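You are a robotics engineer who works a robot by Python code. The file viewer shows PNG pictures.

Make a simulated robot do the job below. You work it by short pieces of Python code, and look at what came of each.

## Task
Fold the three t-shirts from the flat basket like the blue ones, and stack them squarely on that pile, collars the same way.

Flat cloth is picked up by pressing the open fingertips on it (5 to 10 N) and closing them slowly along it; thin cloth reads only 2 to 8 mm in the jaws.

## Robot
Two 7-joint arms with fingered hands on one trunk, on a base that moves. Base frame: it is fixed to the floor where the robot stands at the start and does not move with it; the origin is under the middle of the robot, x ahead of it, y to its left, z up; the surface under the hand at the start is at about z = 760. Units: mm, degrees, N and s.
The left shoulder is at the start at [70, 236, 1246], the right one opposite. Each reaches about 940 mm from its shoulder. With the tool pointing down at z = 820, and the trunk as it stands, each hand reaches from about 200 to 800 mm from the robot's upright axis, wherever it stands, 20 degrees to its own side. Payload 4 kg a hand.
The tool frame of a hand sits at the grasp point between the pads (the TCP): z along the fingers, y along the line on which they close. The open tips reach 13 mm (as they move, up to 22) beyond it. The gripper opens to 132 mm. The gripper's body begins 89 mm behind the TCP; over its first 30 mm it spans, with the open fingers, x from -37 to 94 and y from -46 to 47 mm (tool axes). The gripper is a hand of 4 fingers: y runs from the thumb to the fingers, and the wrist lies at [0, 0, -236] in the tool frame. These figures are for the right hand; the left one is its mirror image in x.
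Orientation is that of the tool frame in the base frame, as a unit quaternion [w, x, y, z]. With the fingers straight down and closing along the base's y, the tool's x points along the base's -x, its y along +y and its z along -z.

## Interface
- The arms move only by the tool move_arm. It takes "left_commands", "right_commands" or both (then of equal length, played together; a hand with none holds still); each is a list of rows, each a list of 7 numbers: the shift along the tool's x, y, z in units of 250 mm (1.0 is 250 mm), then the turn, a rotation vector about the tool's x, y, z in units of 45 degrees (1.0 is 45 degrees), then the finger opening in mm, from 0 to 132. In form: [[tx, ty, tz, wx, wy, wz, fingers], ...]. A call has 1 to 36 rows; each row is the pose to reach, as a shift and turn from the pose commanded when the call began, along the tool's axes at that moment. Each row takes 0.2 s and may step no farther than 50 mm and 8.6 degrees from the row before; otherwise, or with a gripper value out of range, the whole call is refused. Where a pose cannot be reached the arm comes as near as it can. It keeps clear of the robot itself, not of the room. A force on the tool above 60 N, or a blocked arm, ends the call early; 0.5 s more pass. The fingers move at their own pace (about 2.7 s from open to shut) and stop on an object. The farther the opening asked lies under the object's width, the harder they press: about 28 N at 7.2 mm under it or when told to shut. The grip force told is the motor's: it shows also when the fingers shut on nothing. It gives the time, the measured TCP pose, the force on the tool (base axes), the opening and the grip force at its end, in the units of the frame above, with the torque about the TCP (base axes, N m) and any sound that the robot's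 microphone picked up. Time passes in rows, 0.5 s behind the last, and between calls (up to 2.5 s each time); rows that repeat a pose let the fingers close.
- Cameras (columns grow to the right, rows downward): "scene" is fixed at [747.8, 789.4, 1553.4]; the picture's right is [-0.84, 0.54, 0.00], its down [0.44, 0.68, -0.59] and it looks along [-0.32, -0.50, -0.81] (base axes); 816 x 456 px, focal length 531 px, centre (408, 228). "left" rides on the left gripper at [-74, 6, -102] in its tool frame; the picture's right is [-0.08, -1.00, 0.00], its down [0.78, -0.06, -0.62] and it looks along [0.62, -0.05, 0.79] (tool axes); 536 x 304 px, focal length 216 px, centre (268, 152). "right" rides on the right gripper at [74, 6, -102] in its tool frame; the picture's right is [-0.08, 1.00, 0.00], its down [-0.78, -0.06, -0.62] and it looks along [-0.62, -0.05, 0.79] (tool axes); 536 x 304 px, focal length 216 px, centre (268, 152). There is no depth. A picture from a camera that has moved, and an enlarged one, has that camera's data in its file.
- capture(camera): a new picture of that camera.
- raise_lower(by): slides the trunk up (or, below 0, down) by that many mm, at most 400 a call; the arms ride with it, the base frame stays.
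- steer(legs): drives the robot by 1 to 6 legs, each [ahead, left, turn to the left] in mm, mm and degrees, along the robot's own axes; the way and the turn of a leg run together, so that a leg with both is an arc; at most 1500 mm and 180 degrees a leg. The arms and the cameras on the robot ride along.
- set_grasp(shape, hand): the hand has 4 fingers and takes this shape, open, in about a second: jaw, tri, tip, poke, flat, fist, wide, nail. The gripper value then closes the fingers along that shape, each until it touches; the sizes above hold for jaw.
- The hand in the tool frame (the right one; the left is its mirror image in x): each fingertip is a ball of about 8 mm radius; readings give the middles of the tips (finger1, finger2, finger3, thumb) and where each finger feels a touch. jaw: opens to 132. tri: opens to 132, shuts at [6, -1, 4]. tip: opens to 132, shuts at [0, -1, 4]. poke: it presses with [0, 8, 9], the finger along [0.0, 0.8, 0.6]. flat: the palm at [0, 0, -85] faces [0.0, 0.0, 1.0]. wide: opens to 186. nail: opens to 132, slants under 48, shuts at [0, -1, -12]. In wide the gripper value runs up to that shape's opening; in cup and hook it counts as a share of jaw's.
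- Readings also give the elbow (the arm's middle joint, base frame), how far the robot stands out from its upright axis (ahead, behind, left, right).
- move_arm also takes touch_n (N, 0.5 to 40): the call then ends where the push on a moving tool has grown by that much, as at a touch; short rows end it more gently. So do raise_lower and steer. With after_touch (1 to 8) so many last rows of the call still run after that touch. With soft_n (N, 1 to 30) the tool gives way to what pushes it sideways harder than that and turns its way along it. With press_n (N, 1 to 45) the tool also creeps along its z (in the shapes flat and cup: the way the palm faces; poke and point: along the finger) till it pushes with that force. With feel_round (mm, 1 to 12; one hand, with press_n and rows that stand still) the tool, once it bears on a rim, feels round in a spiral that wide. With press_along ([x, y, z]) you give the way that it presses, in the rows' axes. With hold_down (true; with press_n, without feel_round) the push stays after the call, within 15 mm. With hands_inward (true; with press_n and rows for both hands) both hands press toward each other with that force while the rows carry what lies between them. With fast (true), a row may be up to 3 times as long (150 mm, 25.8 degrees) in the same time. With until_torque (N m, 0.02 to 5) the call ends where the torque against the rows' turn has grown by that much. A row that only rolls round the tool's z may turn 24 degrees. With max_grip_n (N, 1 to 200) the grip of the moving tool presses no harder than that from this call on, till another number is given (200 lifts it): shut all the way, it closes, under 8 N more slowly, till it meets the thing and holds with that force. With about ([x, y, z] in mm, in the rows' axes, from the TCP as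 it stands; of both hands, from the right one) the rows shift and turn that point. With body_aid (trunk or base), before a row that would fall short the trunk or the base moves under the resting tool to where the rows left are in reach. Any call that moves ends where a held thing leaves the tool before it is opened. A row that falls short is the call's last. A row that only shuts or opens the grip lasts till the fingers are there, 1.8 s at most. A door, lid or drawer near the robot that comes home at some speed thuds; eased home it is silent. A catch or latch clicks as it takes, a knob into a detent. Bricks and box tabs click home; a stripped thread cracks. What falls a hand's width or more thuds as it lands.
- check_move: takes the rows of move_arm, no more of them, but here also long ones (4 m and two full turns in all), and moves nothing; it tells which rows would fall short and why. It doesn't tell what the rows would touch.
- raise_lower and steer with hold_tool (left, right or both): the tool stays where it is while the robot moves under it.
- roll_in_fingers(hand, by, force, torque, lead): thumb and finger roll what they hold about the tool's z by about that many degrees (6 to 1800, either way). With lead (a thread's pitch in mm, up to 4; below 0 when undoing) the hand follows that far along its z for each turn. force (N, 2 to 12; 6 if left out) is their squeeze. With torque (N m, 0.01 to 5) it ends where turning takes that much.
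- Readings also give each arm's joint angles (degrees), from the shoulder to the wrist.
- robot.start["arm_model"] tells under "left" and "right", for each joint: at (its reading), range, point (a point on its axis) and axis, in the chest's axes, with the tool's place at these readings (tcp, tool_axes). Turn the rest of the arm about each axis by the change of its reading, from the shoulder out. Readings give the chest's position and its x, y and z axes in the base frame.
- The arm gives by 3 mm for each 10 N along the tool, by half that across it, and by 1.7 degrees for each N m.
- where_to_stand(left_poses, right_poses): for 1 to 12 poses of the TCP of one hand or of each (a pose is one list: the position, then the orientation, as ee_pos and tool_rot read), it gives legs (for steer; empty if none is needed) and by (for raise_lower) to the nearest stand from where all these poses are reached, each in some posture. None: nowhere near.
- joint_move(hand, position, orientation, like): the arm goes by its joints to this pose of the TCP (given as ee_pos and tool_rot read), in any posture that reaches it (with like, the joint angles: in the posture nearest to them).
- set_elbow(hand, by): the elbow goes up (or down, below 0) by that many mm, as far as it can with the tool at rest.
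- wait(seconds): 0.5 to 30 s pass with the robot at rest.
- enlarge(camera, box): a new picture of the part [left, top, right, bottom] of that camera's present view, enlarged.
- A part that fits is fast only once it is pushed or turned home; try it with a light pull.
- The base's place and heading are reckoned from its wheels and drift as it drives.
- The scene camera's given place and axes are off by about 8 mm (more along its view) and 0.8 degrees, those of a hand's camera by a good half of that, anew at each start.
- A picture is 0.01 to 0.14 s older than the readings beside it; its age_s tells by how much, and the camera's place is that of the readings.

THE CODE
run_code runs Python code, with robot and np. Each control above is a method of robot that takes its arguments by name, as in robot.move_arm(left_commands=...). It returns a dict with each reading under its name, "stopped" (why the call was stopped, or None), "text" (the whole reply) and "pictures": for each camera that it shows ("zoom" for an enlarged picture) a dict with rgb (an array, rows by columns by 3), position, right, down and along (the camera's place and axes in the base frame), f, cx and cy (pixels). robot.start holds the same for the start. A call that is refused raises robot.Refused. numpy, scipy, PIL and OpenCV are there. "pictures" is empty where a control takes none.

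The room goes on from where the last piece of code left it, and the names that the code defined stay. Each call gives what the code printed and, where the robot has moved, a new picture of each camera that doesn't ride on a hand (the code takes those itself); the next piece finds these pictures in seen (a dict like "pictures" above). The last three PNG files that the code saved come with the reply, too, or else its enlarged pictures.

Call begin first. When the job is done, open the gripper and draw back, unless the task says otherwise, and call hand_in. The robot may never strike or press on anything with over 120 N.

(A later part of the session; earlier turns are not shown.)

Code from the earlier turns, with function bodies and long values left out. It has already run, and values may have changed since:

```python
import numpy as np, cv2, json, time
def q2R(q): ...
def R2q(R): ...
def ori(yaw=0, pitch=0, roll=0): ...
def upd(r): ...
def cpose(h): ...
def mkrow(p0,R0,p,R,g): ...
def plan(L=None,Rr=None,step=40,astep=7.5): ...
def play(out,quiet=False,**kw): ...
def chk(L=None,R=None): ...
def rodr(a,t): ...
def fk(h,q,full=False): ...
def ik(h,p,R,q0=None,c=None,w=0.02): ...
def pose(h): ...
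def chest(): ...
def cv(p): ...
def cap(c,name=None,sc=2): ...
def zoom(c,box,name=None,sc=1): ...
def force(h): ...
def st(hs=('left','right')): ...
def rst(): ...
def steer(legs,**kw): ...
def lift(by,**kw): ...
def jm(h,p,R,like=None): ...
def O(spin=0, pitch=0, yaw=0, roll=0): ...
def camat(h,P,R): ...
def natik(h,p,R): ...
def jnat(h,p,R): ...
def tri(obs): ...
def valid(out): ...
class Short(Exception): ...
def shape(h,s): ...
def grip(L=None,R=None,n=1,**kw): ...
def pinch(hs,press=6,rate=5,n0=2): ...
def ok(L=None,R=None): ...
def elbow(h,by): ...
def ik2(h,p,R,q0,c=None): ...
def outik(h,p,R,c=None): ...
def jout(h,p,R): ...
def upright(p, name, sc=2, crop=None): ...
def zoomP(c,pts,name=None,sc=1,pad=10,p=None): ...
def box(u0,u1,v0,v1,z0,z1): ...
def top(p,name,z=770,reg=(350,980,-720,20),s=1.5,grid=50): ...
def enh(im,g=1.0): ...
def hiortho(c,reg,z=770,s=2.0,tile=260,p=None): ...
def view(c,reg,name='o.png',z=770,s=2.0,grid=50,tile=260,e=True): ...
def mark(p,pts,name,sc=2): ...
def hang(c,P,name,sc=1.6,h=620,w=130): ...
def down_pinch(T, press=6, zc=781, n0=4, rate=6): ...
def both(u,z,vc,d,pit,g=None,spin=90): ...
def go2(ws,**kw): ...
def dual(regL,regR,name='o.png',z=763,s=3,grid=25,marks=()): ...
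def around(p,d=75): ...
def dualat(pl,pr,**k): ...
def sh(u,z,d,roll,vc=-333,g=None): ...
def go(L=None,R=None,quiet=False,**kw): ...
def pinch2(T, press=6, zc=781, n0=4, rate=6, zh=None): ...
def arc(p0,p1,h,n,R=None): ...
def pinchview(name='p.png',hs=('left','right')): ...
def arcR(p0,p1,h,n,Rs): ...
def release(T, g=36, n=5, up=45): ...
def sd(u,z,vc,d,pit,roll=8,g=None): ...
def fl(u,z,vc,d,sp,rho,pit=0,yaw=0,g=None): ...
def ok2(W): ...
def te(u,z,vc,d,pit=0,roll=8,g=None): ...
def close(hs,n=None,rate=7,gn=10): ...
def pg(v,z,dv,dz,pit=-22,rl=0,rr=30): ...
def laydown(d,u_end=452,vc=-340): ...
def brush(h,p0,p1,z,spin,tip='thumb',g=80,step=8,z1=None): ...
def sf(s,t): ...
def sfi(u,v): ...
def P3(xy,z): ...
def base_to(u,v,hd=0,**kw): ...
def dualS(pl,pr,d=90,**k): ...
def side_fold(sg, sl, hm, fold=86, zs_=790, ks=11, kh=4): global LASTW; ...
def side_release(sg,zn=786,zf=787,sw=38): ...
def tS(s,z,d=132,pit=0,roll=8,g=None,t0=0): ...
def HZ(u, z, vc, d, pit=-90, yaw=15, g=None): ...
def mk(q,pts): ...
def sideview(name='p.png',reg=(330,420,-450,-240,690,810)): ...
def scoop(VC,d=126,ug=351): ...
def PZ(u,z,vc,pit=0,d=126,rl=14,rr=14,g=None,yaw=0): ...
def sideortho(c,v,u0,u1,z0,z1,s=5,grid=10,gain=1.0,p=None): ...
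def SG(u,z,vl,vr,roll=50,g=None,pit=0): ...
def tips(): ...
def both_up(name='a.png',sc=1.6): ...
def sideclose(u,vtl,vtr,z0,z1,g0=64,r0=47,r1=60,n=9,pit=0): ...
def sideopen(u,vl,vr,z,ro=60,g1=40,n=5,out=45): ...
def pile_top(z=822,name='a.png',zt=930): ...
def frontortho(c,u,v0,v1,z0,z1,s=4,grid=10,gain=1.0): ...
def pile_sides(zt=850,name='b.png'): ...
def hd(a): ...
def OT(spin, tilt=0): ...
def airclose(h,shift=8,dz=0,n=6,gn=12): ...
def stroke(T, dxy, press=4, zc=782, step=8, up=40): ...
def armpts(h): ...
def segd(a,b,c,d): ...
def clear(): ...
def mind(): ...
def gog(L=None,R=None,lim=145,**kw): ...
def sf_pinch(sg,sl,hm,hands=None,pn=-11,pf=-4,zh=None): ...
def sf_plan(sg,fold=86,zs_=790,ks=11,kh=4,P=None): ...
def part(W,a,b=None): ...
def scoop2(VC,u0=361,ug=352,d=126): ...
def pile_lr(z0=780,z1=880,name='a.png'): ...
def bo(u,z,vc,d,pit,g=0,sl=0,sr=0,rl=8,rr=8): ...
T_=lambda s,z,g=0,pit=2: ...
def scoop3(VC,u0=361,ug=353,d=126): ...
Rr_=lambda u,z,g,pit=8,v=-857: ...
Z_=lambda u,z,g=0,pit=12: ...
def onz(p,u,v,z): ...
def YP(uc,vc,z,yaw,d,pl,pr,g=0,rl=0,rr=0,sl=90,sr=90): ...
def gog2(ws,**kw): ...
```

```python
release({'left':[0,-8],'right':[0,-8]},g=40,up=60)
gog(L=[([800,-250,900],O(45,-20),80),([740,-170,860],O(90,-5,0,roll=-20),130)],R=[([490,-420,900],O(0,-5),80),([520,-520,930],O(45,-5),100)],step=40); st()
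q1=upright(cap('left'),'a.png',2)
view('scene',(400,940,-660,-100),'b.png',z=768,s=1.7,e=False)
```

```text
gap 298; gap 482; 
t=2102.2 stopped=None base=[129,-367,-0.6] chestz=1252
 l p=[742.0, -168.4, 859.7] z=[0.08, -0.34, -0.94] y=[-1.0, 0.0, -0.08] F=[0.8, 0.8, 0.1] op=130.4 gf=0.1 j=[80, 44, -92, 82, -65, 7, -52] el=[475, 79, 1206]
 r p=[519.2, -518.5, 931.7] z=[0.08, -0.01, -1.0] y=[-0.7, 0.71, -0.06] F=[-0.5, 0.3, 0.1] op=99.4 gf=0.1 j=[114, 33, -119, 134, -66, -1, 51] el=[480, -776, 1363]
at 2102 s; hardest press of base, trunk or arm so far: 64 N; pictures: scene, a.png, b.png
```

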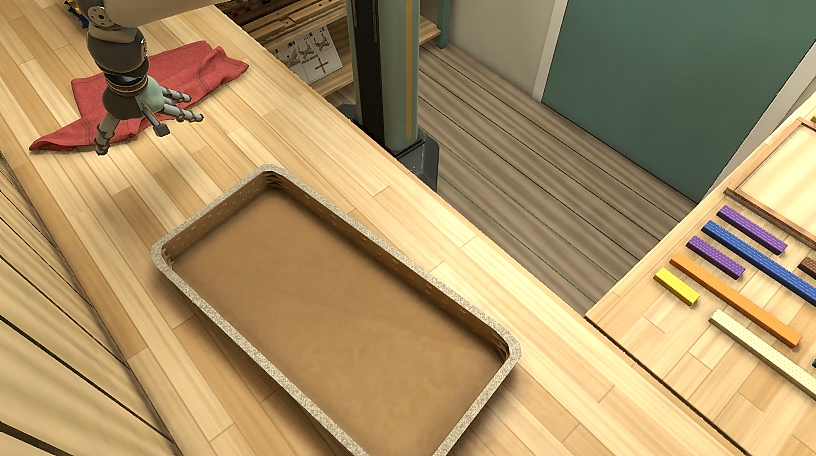

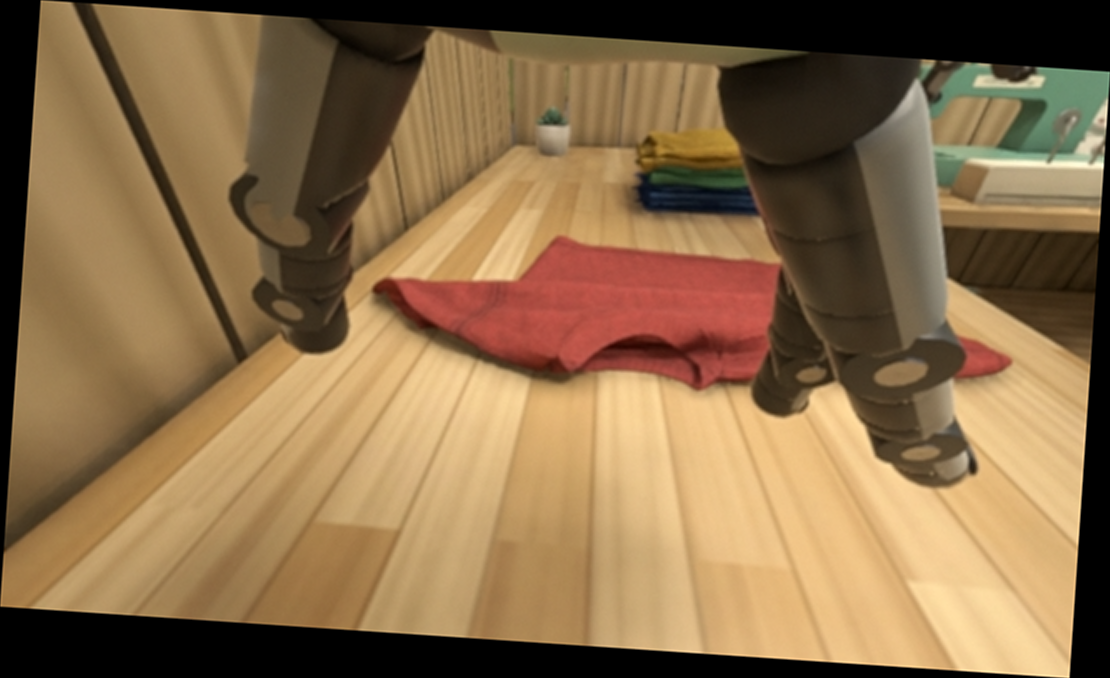

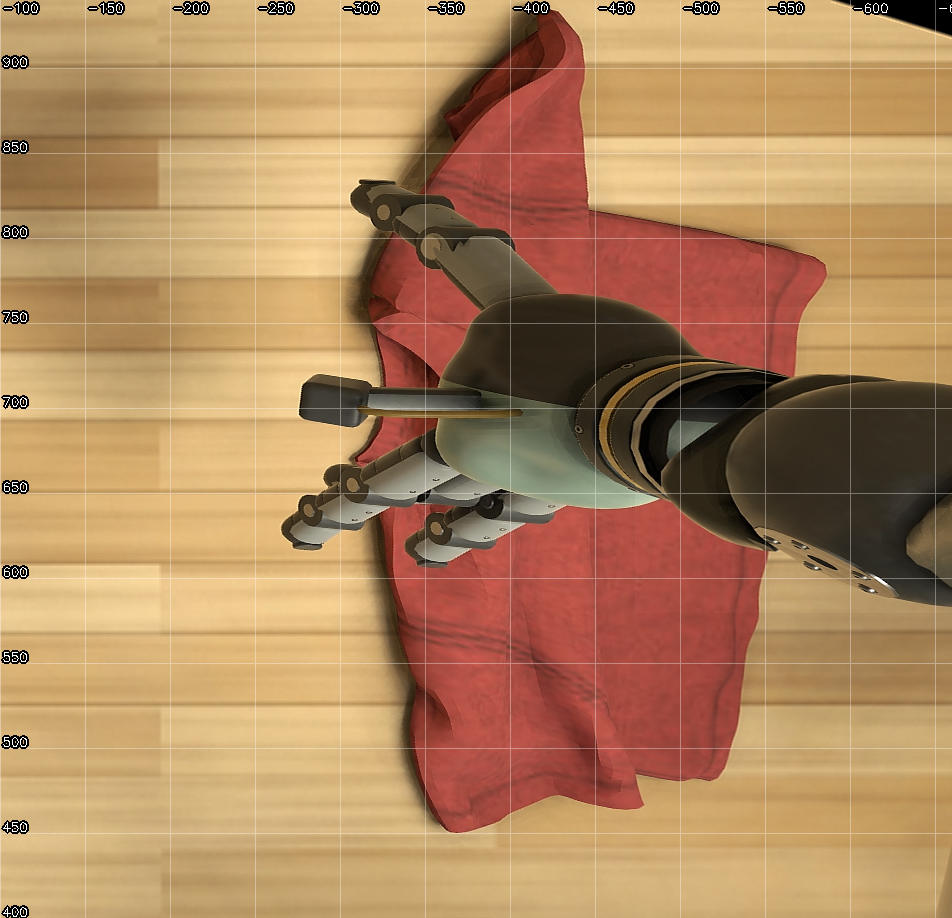

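```python
gog(L=[([640,-150,920],O(120,-5),60)],R=[([660,-540,930],O(90,-5),50)],step=40)
base_to(190,-335)
SL=np.array([572,-315.]); SR=np.array([836,-338.])
gog(L=[([560,-220,900],O(160,-8),38),(P3(SL,860),O(189,-8),38),(P3(SL,828),O(189,-8),38)],R=[([800,-460,900],O(120,-4),38),(P3(SR,865),O(144,-4),38),(P3(SR,832),O(144,-4),38)],step=35); st()
dualS(SL,SR,d=70,name='c.png',z=772,s=4.5)
both_up('a.png',1.4)
```

```text
gap 388; 
gap 352; gap 226; gap 222; 
t=2111.1 stopped=None base=[186,-336,-0.7] chestz=1260
 l p=[573.1, -316.4, 828.2] z=[0.14, 0.0, -0.99] y=[0.15, -0.99, 0.02] F=[0.1, -0.6, 0.2] op=37.0 gf=0.1 j=[92, 10, -116, 118, -68, -18, 116] el=[610, -79, 1259]
 r p=[838.7, -338.1, 830.9] z=[0.07, 0.0, -1.0] y=[-0.59, -0.81, -0.04] F=[-0.0, -0.3, -0.5] op=37.2 gf=0.0 j=[92, -8, -128, 50, -58, 22, -80] el=[599, -503, 1252]
at 2111 s; hardest press of base, trunk or arm so far: 64 N; pictures: scene, c.png, a.png
```

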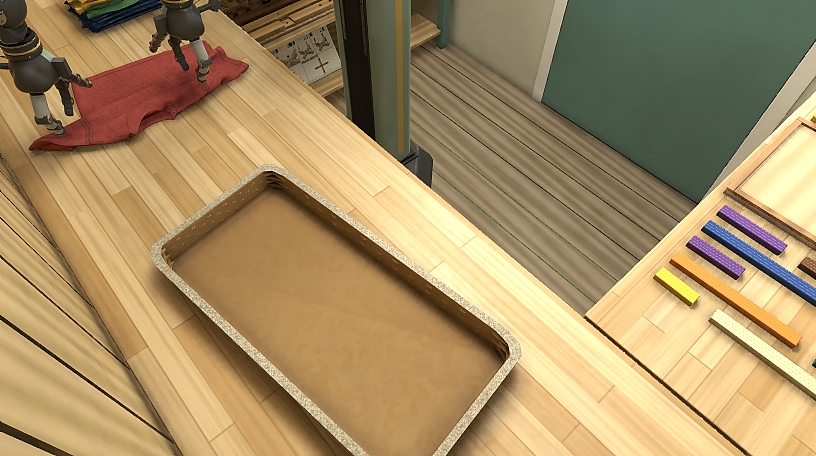

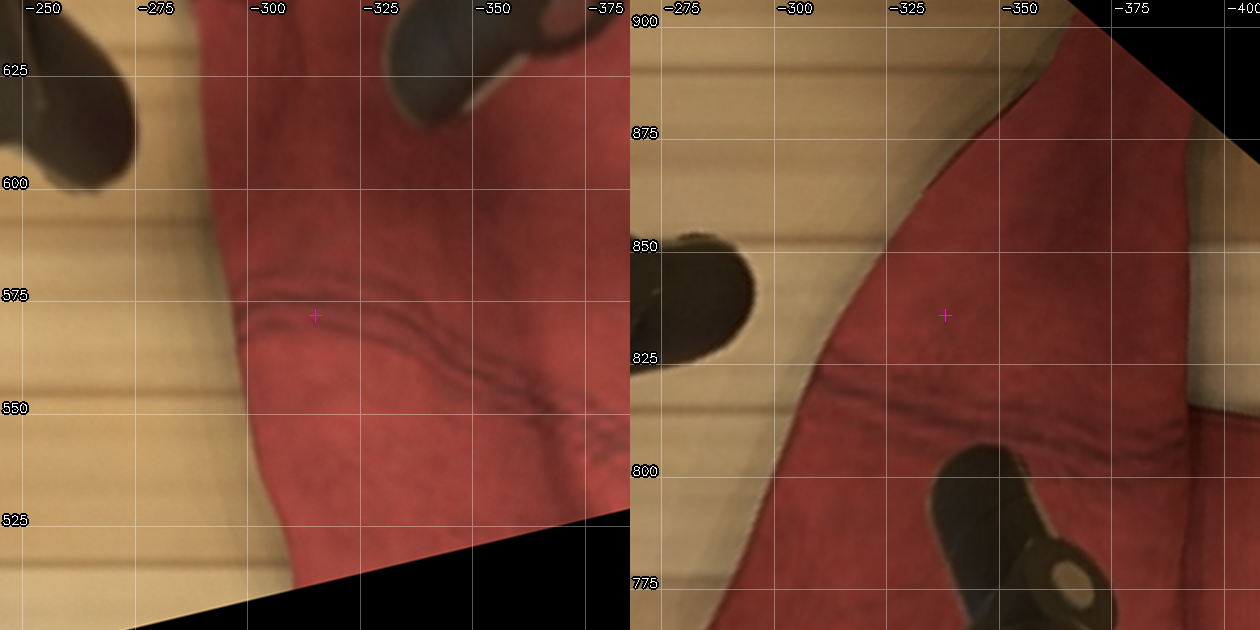

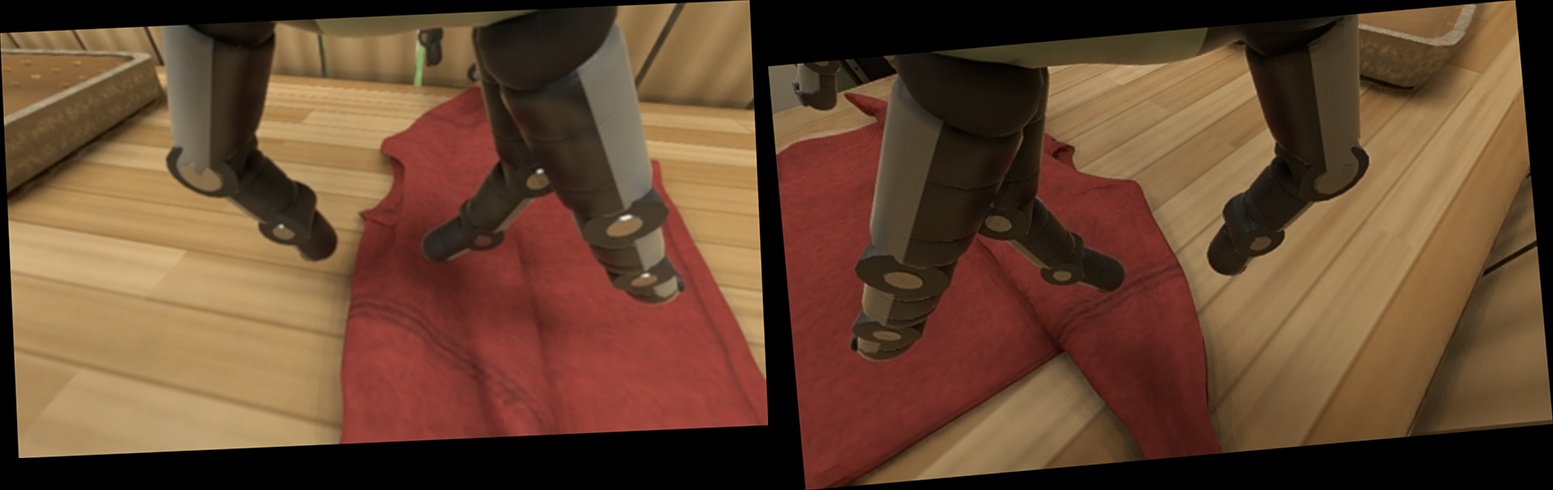

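```python
st()
```

```text
t=2111.1 stopped=None base=[186,-336,-0.7] chestz=1260
 l p=[573.1, -316.4, 828.2] z=[0.14, 0.0, -0.99] y=[0.15, -0.99, 0.02] F=[0.1, -0.6, 0.2] op=37.0 gf=0.1 j=[92, 10, -116, 118, -68, -18, 116] el=[610, -79, 1259]
 r p=[838.7, -338.1, 830.9] z=[0.07, 0.0, -1.0] y=[-0.59, -0.81, -0.04] F=[-0.0, -0.3, -0.5] op=37.2 gf=0.0 j=[92, -8, -128, 50, -58, 22, -80] el=[599, -503, 1252]
at 2111 s; hardest press of base, trunk or arm so far: 64 N; pictures: none, as the robot has not moved
```

```python
dualS((573,-297),(822,-310),90,name='a.png',z=772,s=3)
both_up('b.png')
```

```text
at 2111 s; hardest press of base, trunk or arm so far: 64 N; pictures: a.png, b.png
```

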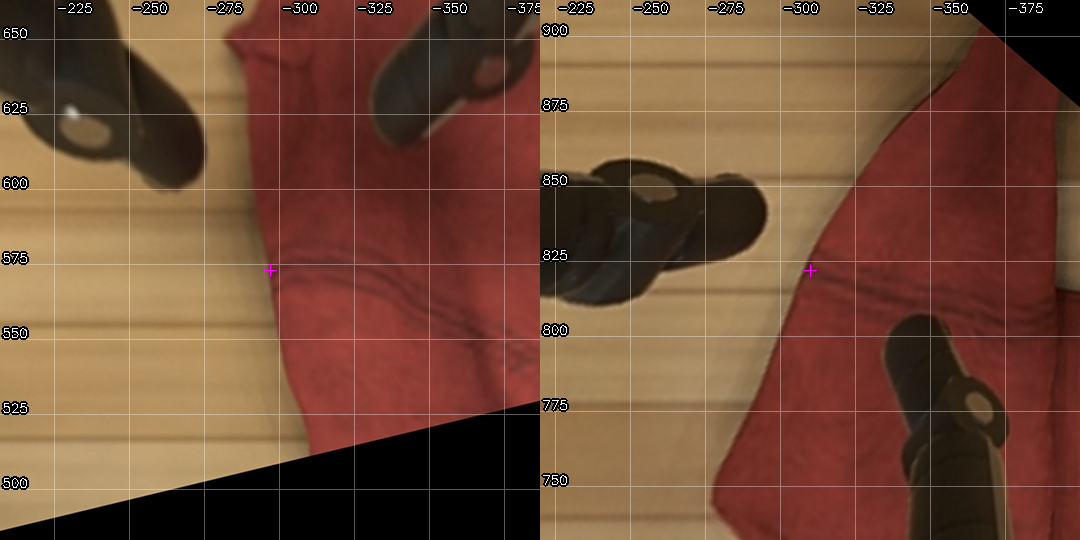

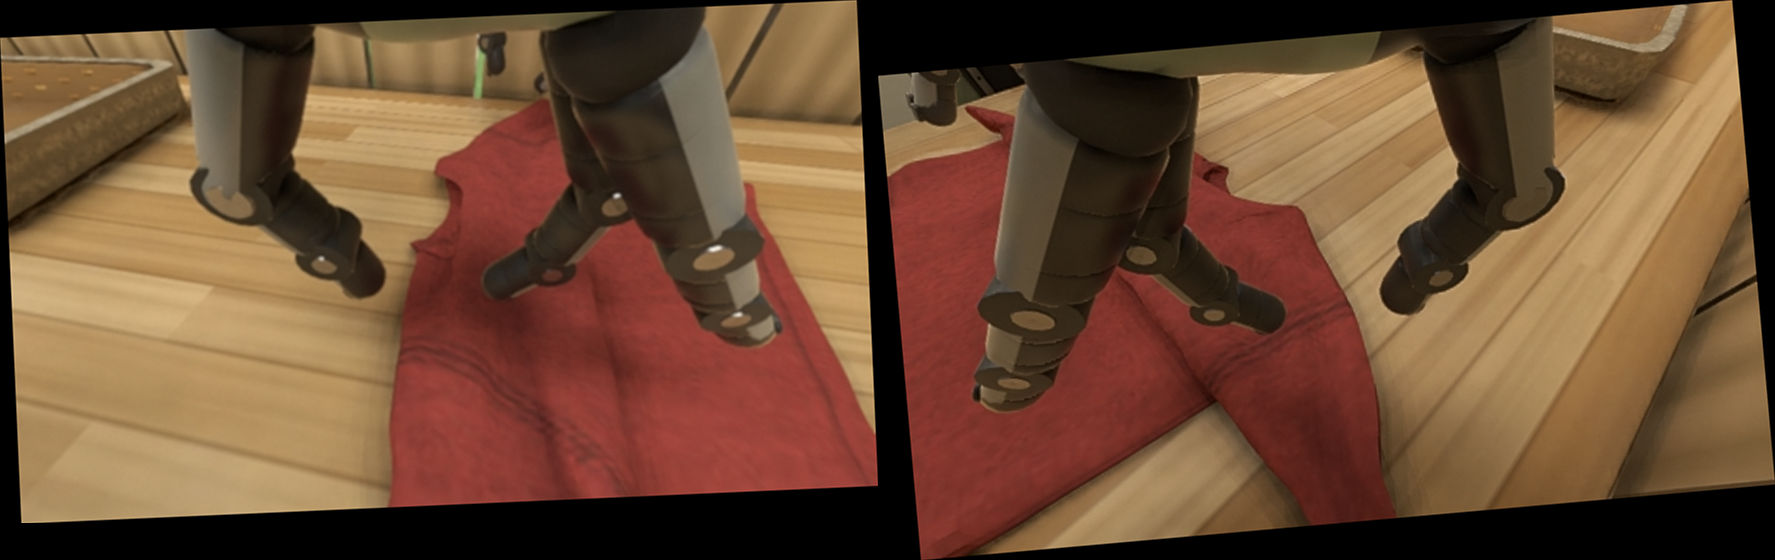

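```python
PLn=np.array([574,-306.]); PRf=np.array([818,-318.])
gog(L=[([*PLn,795],O(189,-8),36)],R=[([*PRf,795],O(152,-4),36)],step=20)
st()
dualS((573,-297),(822,-310),70,name='a.png',z=770,s=4)
pinchview('b.png')
```

```text
gap 207; 
t=2112.2 stopped=None base=[186,-336,-0.7] chestz=1267
 l p=[575.4, -305.7, 793.7] z=[0.14, 0.0, -0.99] y=[0.15, -0.99, 0.02] F=[0.2, 1.2, -0.4] op=35.5 gf=0.0 j=[88, 10, -120, 114, -65, -22, 112] el=[608, -73, 1235]
 r p=[817.5, -318.7, 794.8] z=[0.07, -0.0, -1.0] y=[-0.47, -0.88, -0.03] F=[-0.9, 0.2, -0.1] op=35.3 gf=0.1 j=[87, -11, -127, 47, -58, 18, -87] el=[593, -490, 1227]
at 2112 s; hardest press of base, trunk or arm so far: 64 N; pictures: scene, a.png, b.png
```

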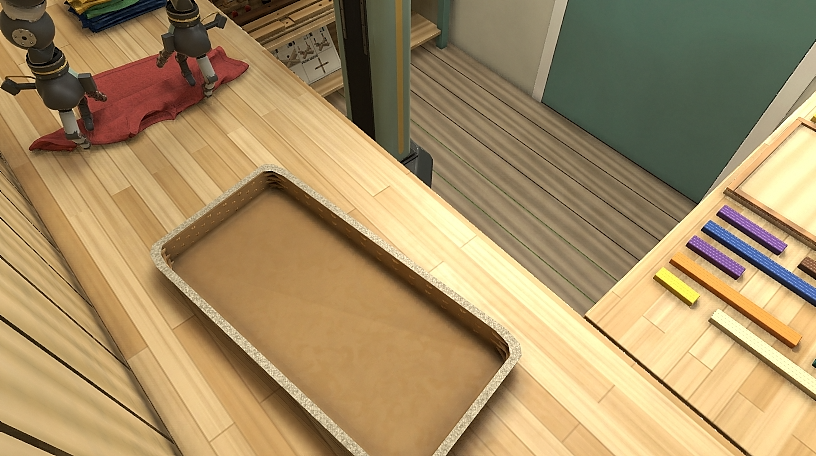

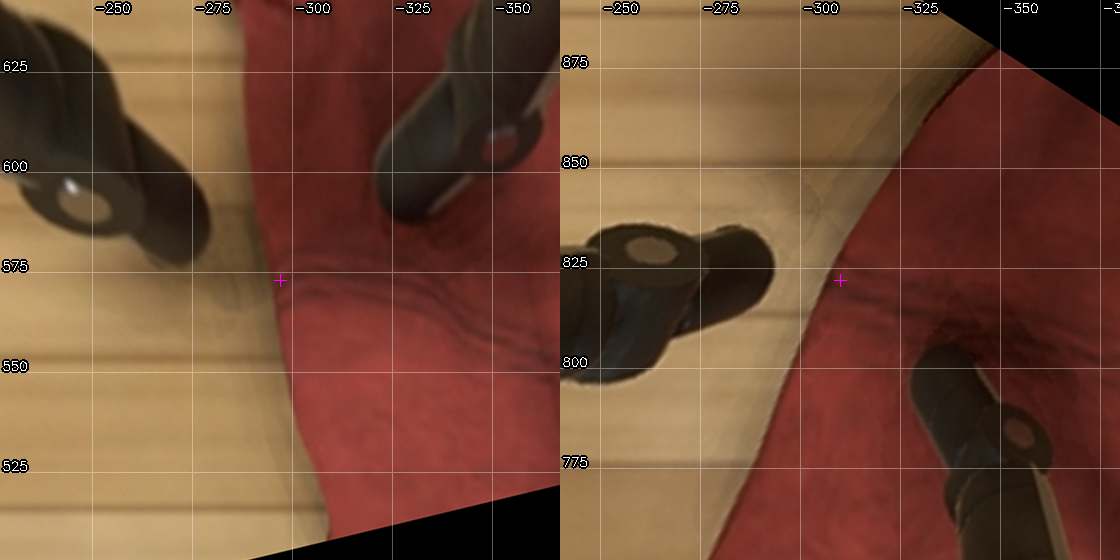

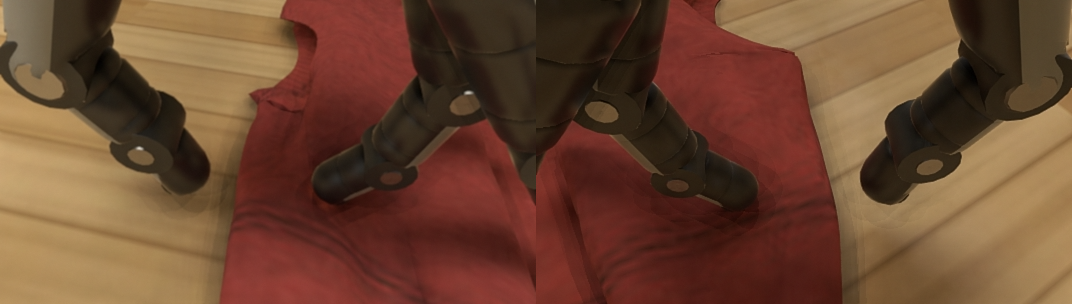

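```python
RL=O(189,-8); RR=O(152,-4)
yl=RL.as_matrix()[:2,1]; yr=RR.as_matrix()[:2,1]
pinch2({'left':([573,-305],RL,36,12*yl),'right':([818,-317],RR,36,12*yr)},press=7,zc=780,n0=5)
pl=pose('left')[0].copy(); pr=pose('right')[0].copy()
gog(L=[(pl+[0,4,20],RL,0),(pl+[0,10,50],RL,0)],R=[(pr+[0,4,20],RR,0),(pr+[0,10,50],RR,0)],step=12)
st(); both_up('a.png')
```

```text
left pinched at [ 576.3 -318.9  778.2] op 2.4 F [-0.5  0.2  8.3]
right pinched at [ 814.1 -328.   778.2] op 0.0 F [ 0.2 -0.   6.8]
gap 203; gap 205; 
t=2118.7 stopped=None base=[186,-336,-0.7] chestz=1267
 l p=[578.4, -307.2, 823.3] z=[0.14, 0.0, -0.99] y=[0.15, -0.99, 0.02] F=[0.2, -0.4, 0.7] op=2.6 gf=15.0 j=[90, 12, -116, 117, -68, -19, 113] el=[610, -65, 1254]
 r p=[813.8, -316.8, 826.2] z=[0.07, 0.0, -1.0] y=[-0.47, -0.88, -0.03] F=[0.1, -0.7, -0.8] op=1.3 gf=14.8 j=[89, -8, -121, 52, -62, 14, -88] el=[597, -504, 1246]
at 2119 s; hardest press of base, trunk or arm so far: 64 N; pictures: scene, a.png
```

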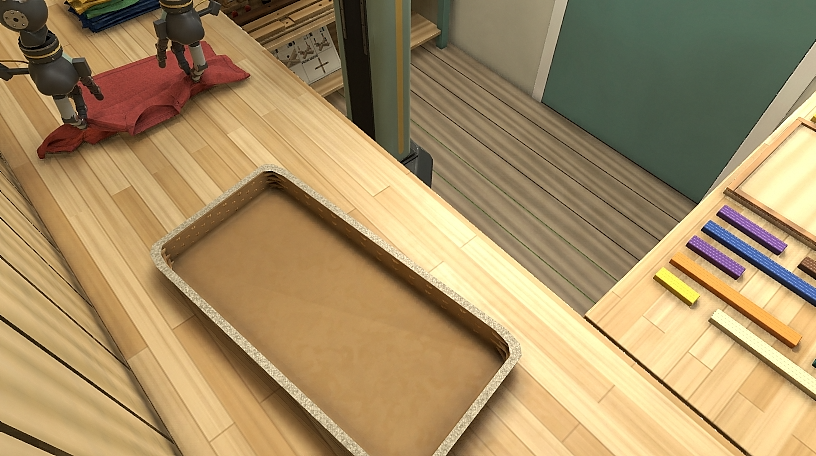

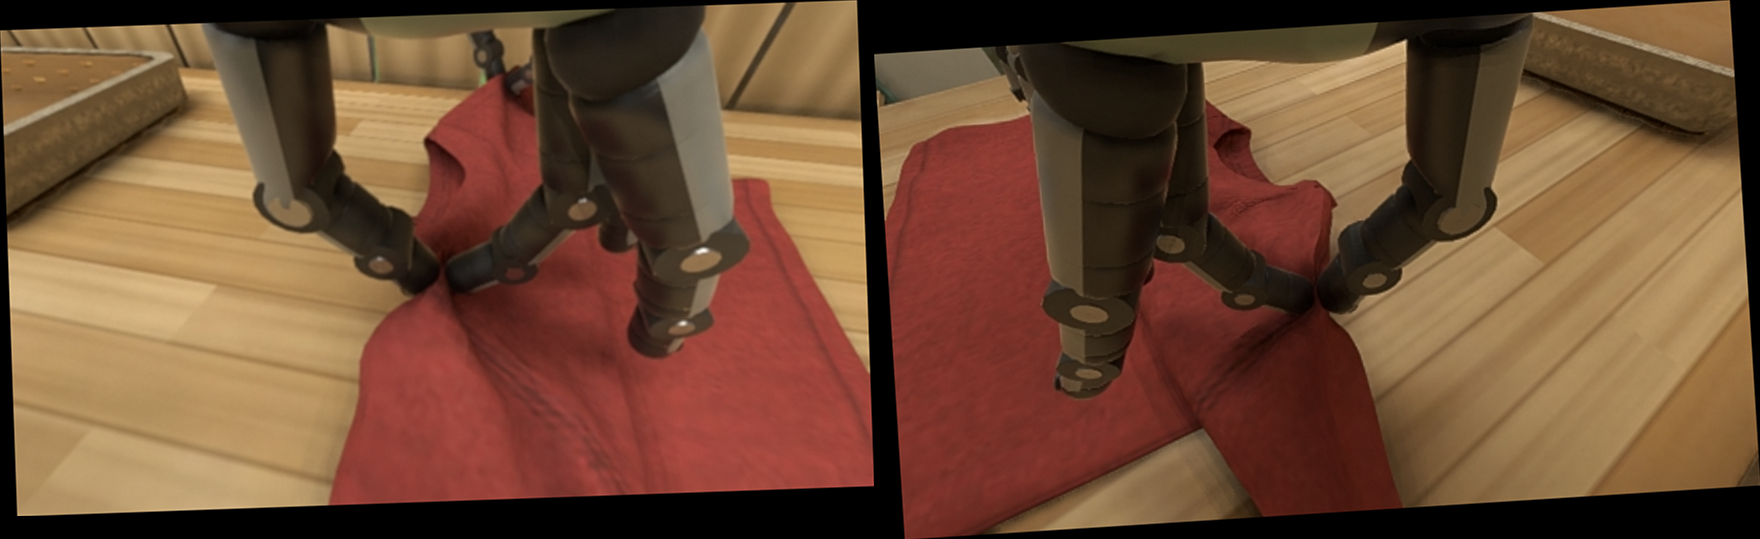

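```python
gog2([YP(696,-310,880,90,244,-8,-8,sl=96,sr=70),YP(690,-315,950,88,252,-8,-12,sl=92,sr=78)],step=22)
lift(150); st()
both_up('a.png')
```

```text
gap 200; gap 201; 
t=2124.0 stopped=None base=[186,-336,-0.7] chestz=1415
 l p=[567.0, -310.2, 1095.0] z=[0.13, 0.0, -0.99] y=[0.0, -1.0, -0.0] F=[1.1, 0.2, -1.2] op=2.6 gf=14.9 j=[109, 12, -110, 129, -70, -2, 115] el=[588, -62, 1518]
 r p=[815.1, -319.9, 1097.1] z=[0.2, 0.0, -0.98] y=[-0.23, -0.97, -0.05] F=[-0.5, 0.4, -0.4] op=1.3 gf=15.0 j=[105, 0, -117, 74, -65, 10, -91] el=[596, -550, 1488]
at 2125 s; hardest press of base, trunk or arm so far: 64 N; pictures: scene, a.png
```

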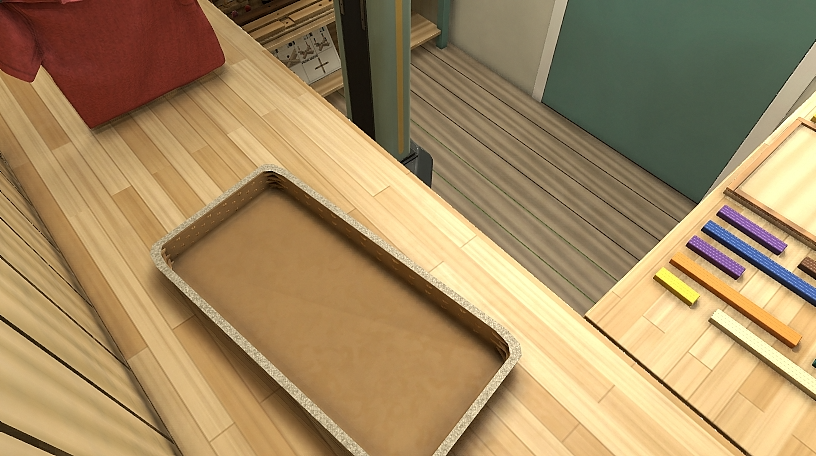

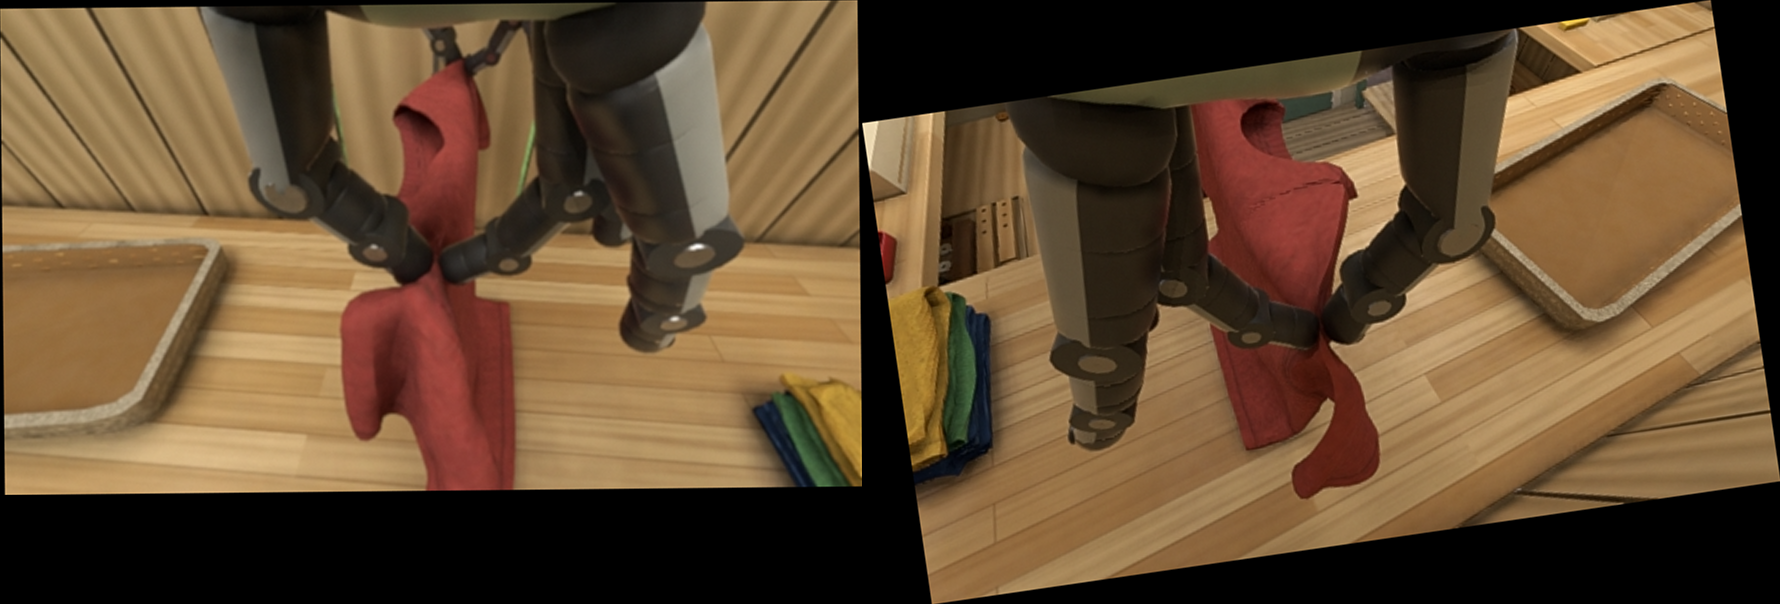

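```python
gog2([YP(685,-320,1170,86,256,-12,-18,sl=92,sr=82),YP(685,-328,1235,78,260,-16,-24,sl=92,sr=86),YP(690,-335,1250,55,262,-22,-28),YP(695,-340,1250,28,264,-28,-30),YP(700,-345,1250,0,266,-30,-30)],step=28)
st(); both_up('a.png')
```

```text
gap 211; gap 215; gap 231; gap 256; gap 267; 
t=2133.3 stopped=None base=[186,-336,-0.7] chestz=1417
 l p=[698.2, -211.7, 1252.4] z=[0.5, 0.0, -0.87] y=[-0.87, -0.0, -0.5] F=[-0.3, -0.4, -0.4] op=2.6 gf=15.1 j=[133, 31, -115, 132, -70, -3, 8] el=[500, 52, 1620]
 r p=[698.8, -478.0, 1250.2] z=[0.51, 0.01, -0.86] y=[-0.86, 0.0, -0.51] F=[0.7, 1.2, -0.7] op=1.2 gf=15.1 j=[131, 34, -113, 132, -71, -5, 5] el=[492, -742, 1607]
at 2134 s; hardest press of base, trunk or arm so far: 64 N; pictures: scene, a.png
```

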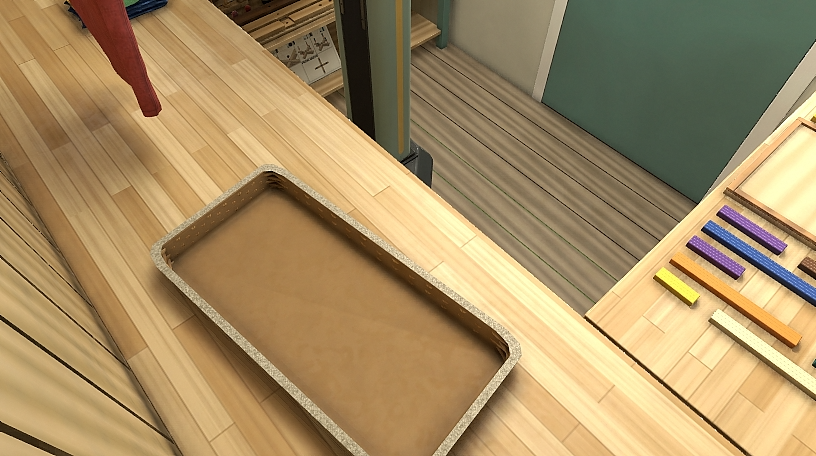

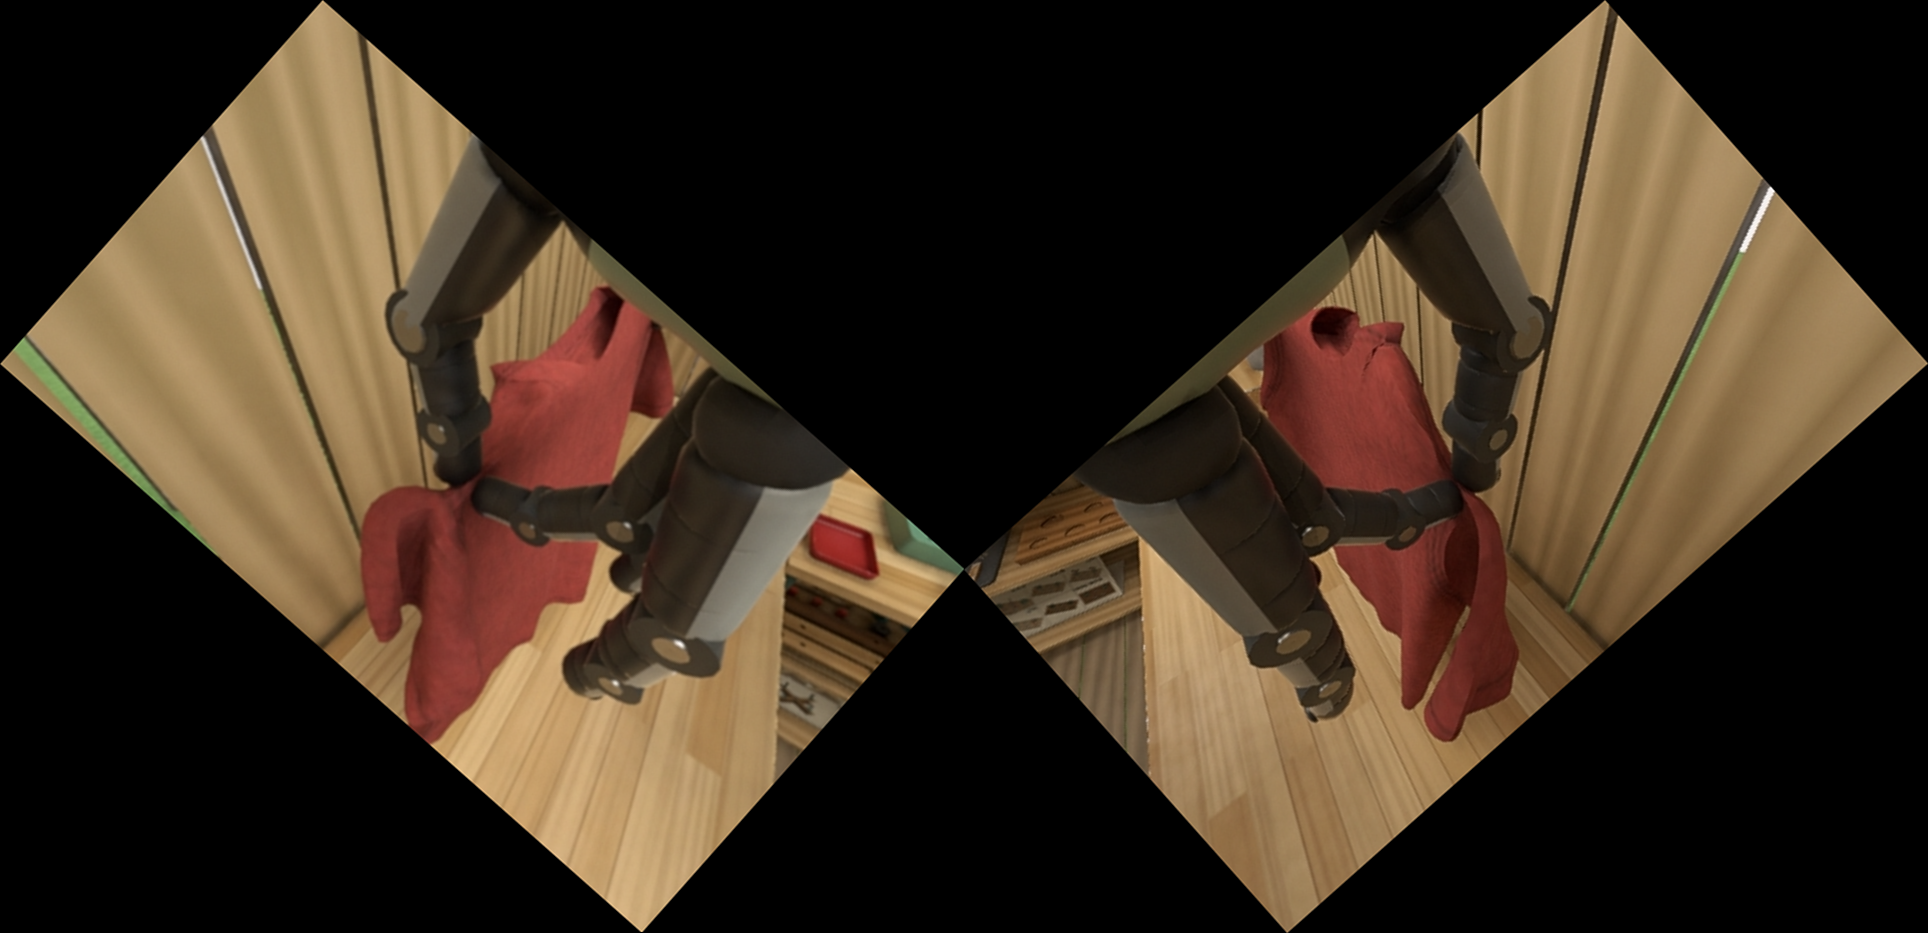

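```python
base_to(130,-345,hold_tool='both'); st()
laydown(266,u_end=452,vc=-345); st()
both_up('a.png')
view('scene',(380,960,-640,-40),'b.png',z=765,s=1.6)
```

```text
t=2138.6 stopped=None base=[132,-347,-0.7] chestz=1418
 l p=[697.1, -212.1, 1252.0] z=[0.5, 0.0, -0.86] y=[-0.86, -0.0, -0.5] F=[-0.2, -1.0, -0.9] op=2.6 gf=14.6 j=[130, 32, -118, 122, -67, -4, -2] el=[450, 46, 1613]
 r p=[698.4, -478.2, 1248.4] z=[0.5, 0.0, -0.86] y=[-0.86, 0.0, -0.5] F=[-0.4, 1.3, -0.5] op=1.2 gf=15.1 j=[127, 30, -115, 120, -68, -5, -4] el=[452, -736, 1599]
t=2150.2 stopped=None base=[133,-347,-0.7] chestz=1248
 l p=[451.5, -215.0, 781.4] z=[-0.0, 0.0, -1.0] y=[-1.0, 0.0, 0.0] F=[0.7, -0.5, 0.7] op=2.3 gf=15.3 j=[92, 26, -128, 129, -59, -21, 7] el=[529, 16, 1237]
 r p=[453.2, -473.6, 779.1] z=[0.01, -0.0, -1.0] y=[-1.0, 0.0, -0.01] F=[-0.5, 1.0, 0.2] op=0.8 gf=14.7 j=[92, 24, -128, 128, -58, -21, 7] el=[523, -706, 1241]
at 2150 s; hardest press of base, trunk or arm so far: 64 N; pictures: scene, a.png, b.png
```

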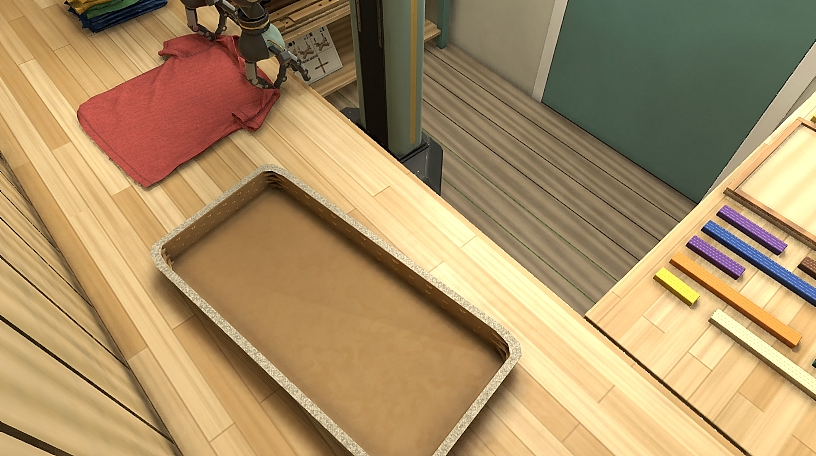

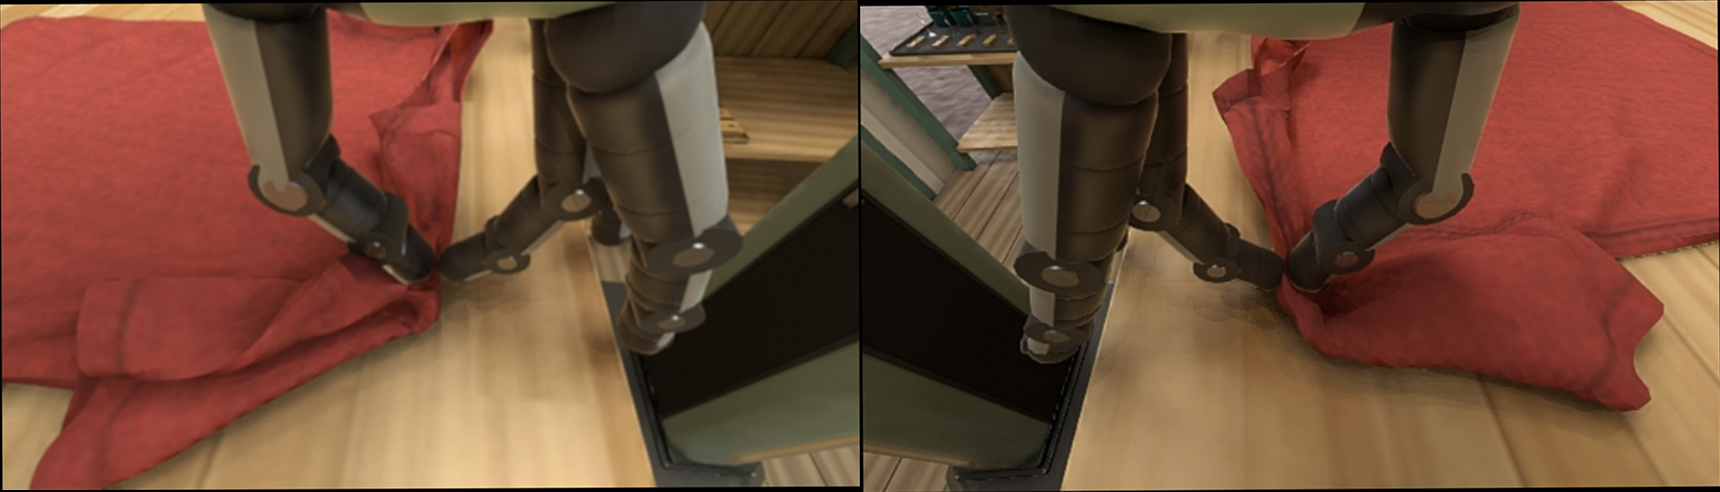

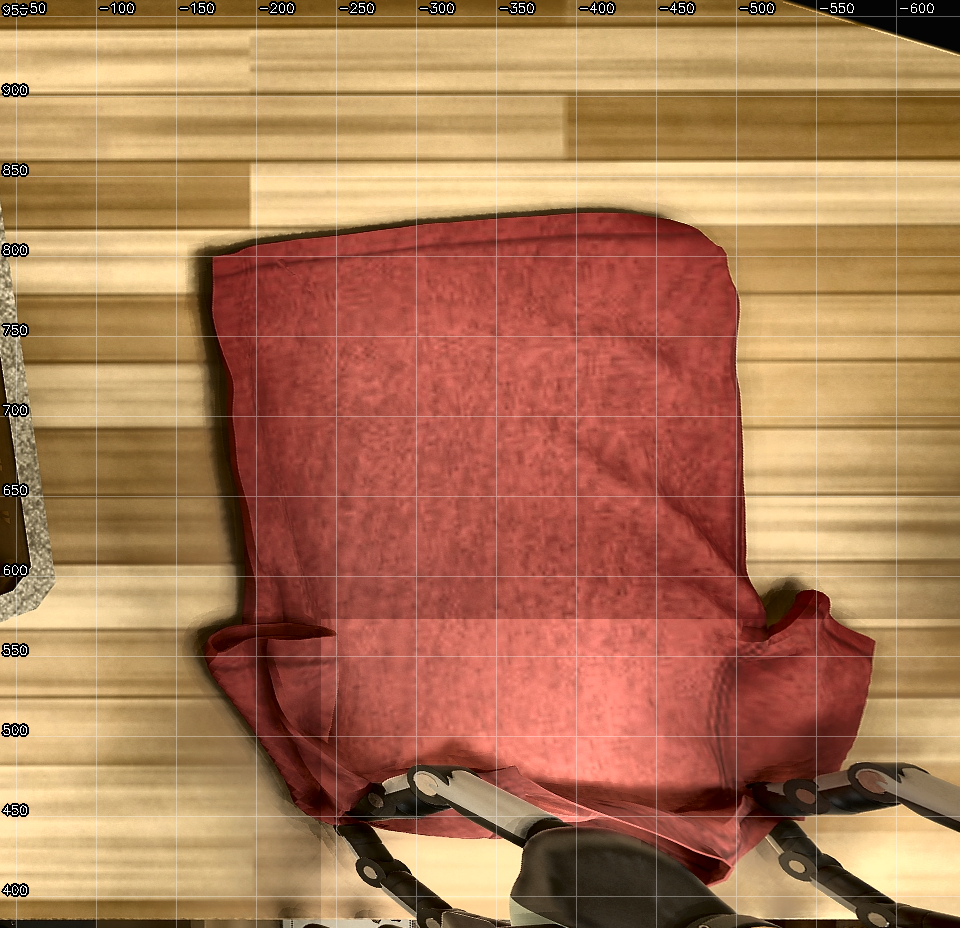

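```python
release({'left':(-18,4),'right':(-18,-4)},g=36,up=50)
go(L=[([500,-130,900],O(45,0),36)],R=[([500,-560,900],O(135,0),36)],step=40); st()
view('scene',(380,900,-640,-40),'b.png',z=765,s=1.6)
dual((390,640,-360,-90),(390,640,-610,-340),'a.png',z=768,s=3)
```

```text
t=2154.7 stopped=None base=[133,-347,-0.7] chestz=1255
 l p=[499.7, -132.5, 901.5] z=[-0.0, -0.01, -1.0] y=[-0.7, 0.71, -0.0] F=[0.3, -0.6, 0.2] op=34.6 gf=0.0 j=[111, 48, -124, 136, -67, -3, -51] el=[448, 124, 1327]
 r p=[501.8, -558.0, 897.4] z=[0.0, -0.0, -1.0] y=[-0.71, -0.7, -0.0] F=[-0.1, -0.4, 0.1] op=35.6 gf=0.1 j=[111, 44, -125, 134, -65, -4, -50] el=[451, -808, 1335]
at 2155 s; hardest press of base, trunk or arm so far: 64 N; pictures: scene, b.png, a.png
```

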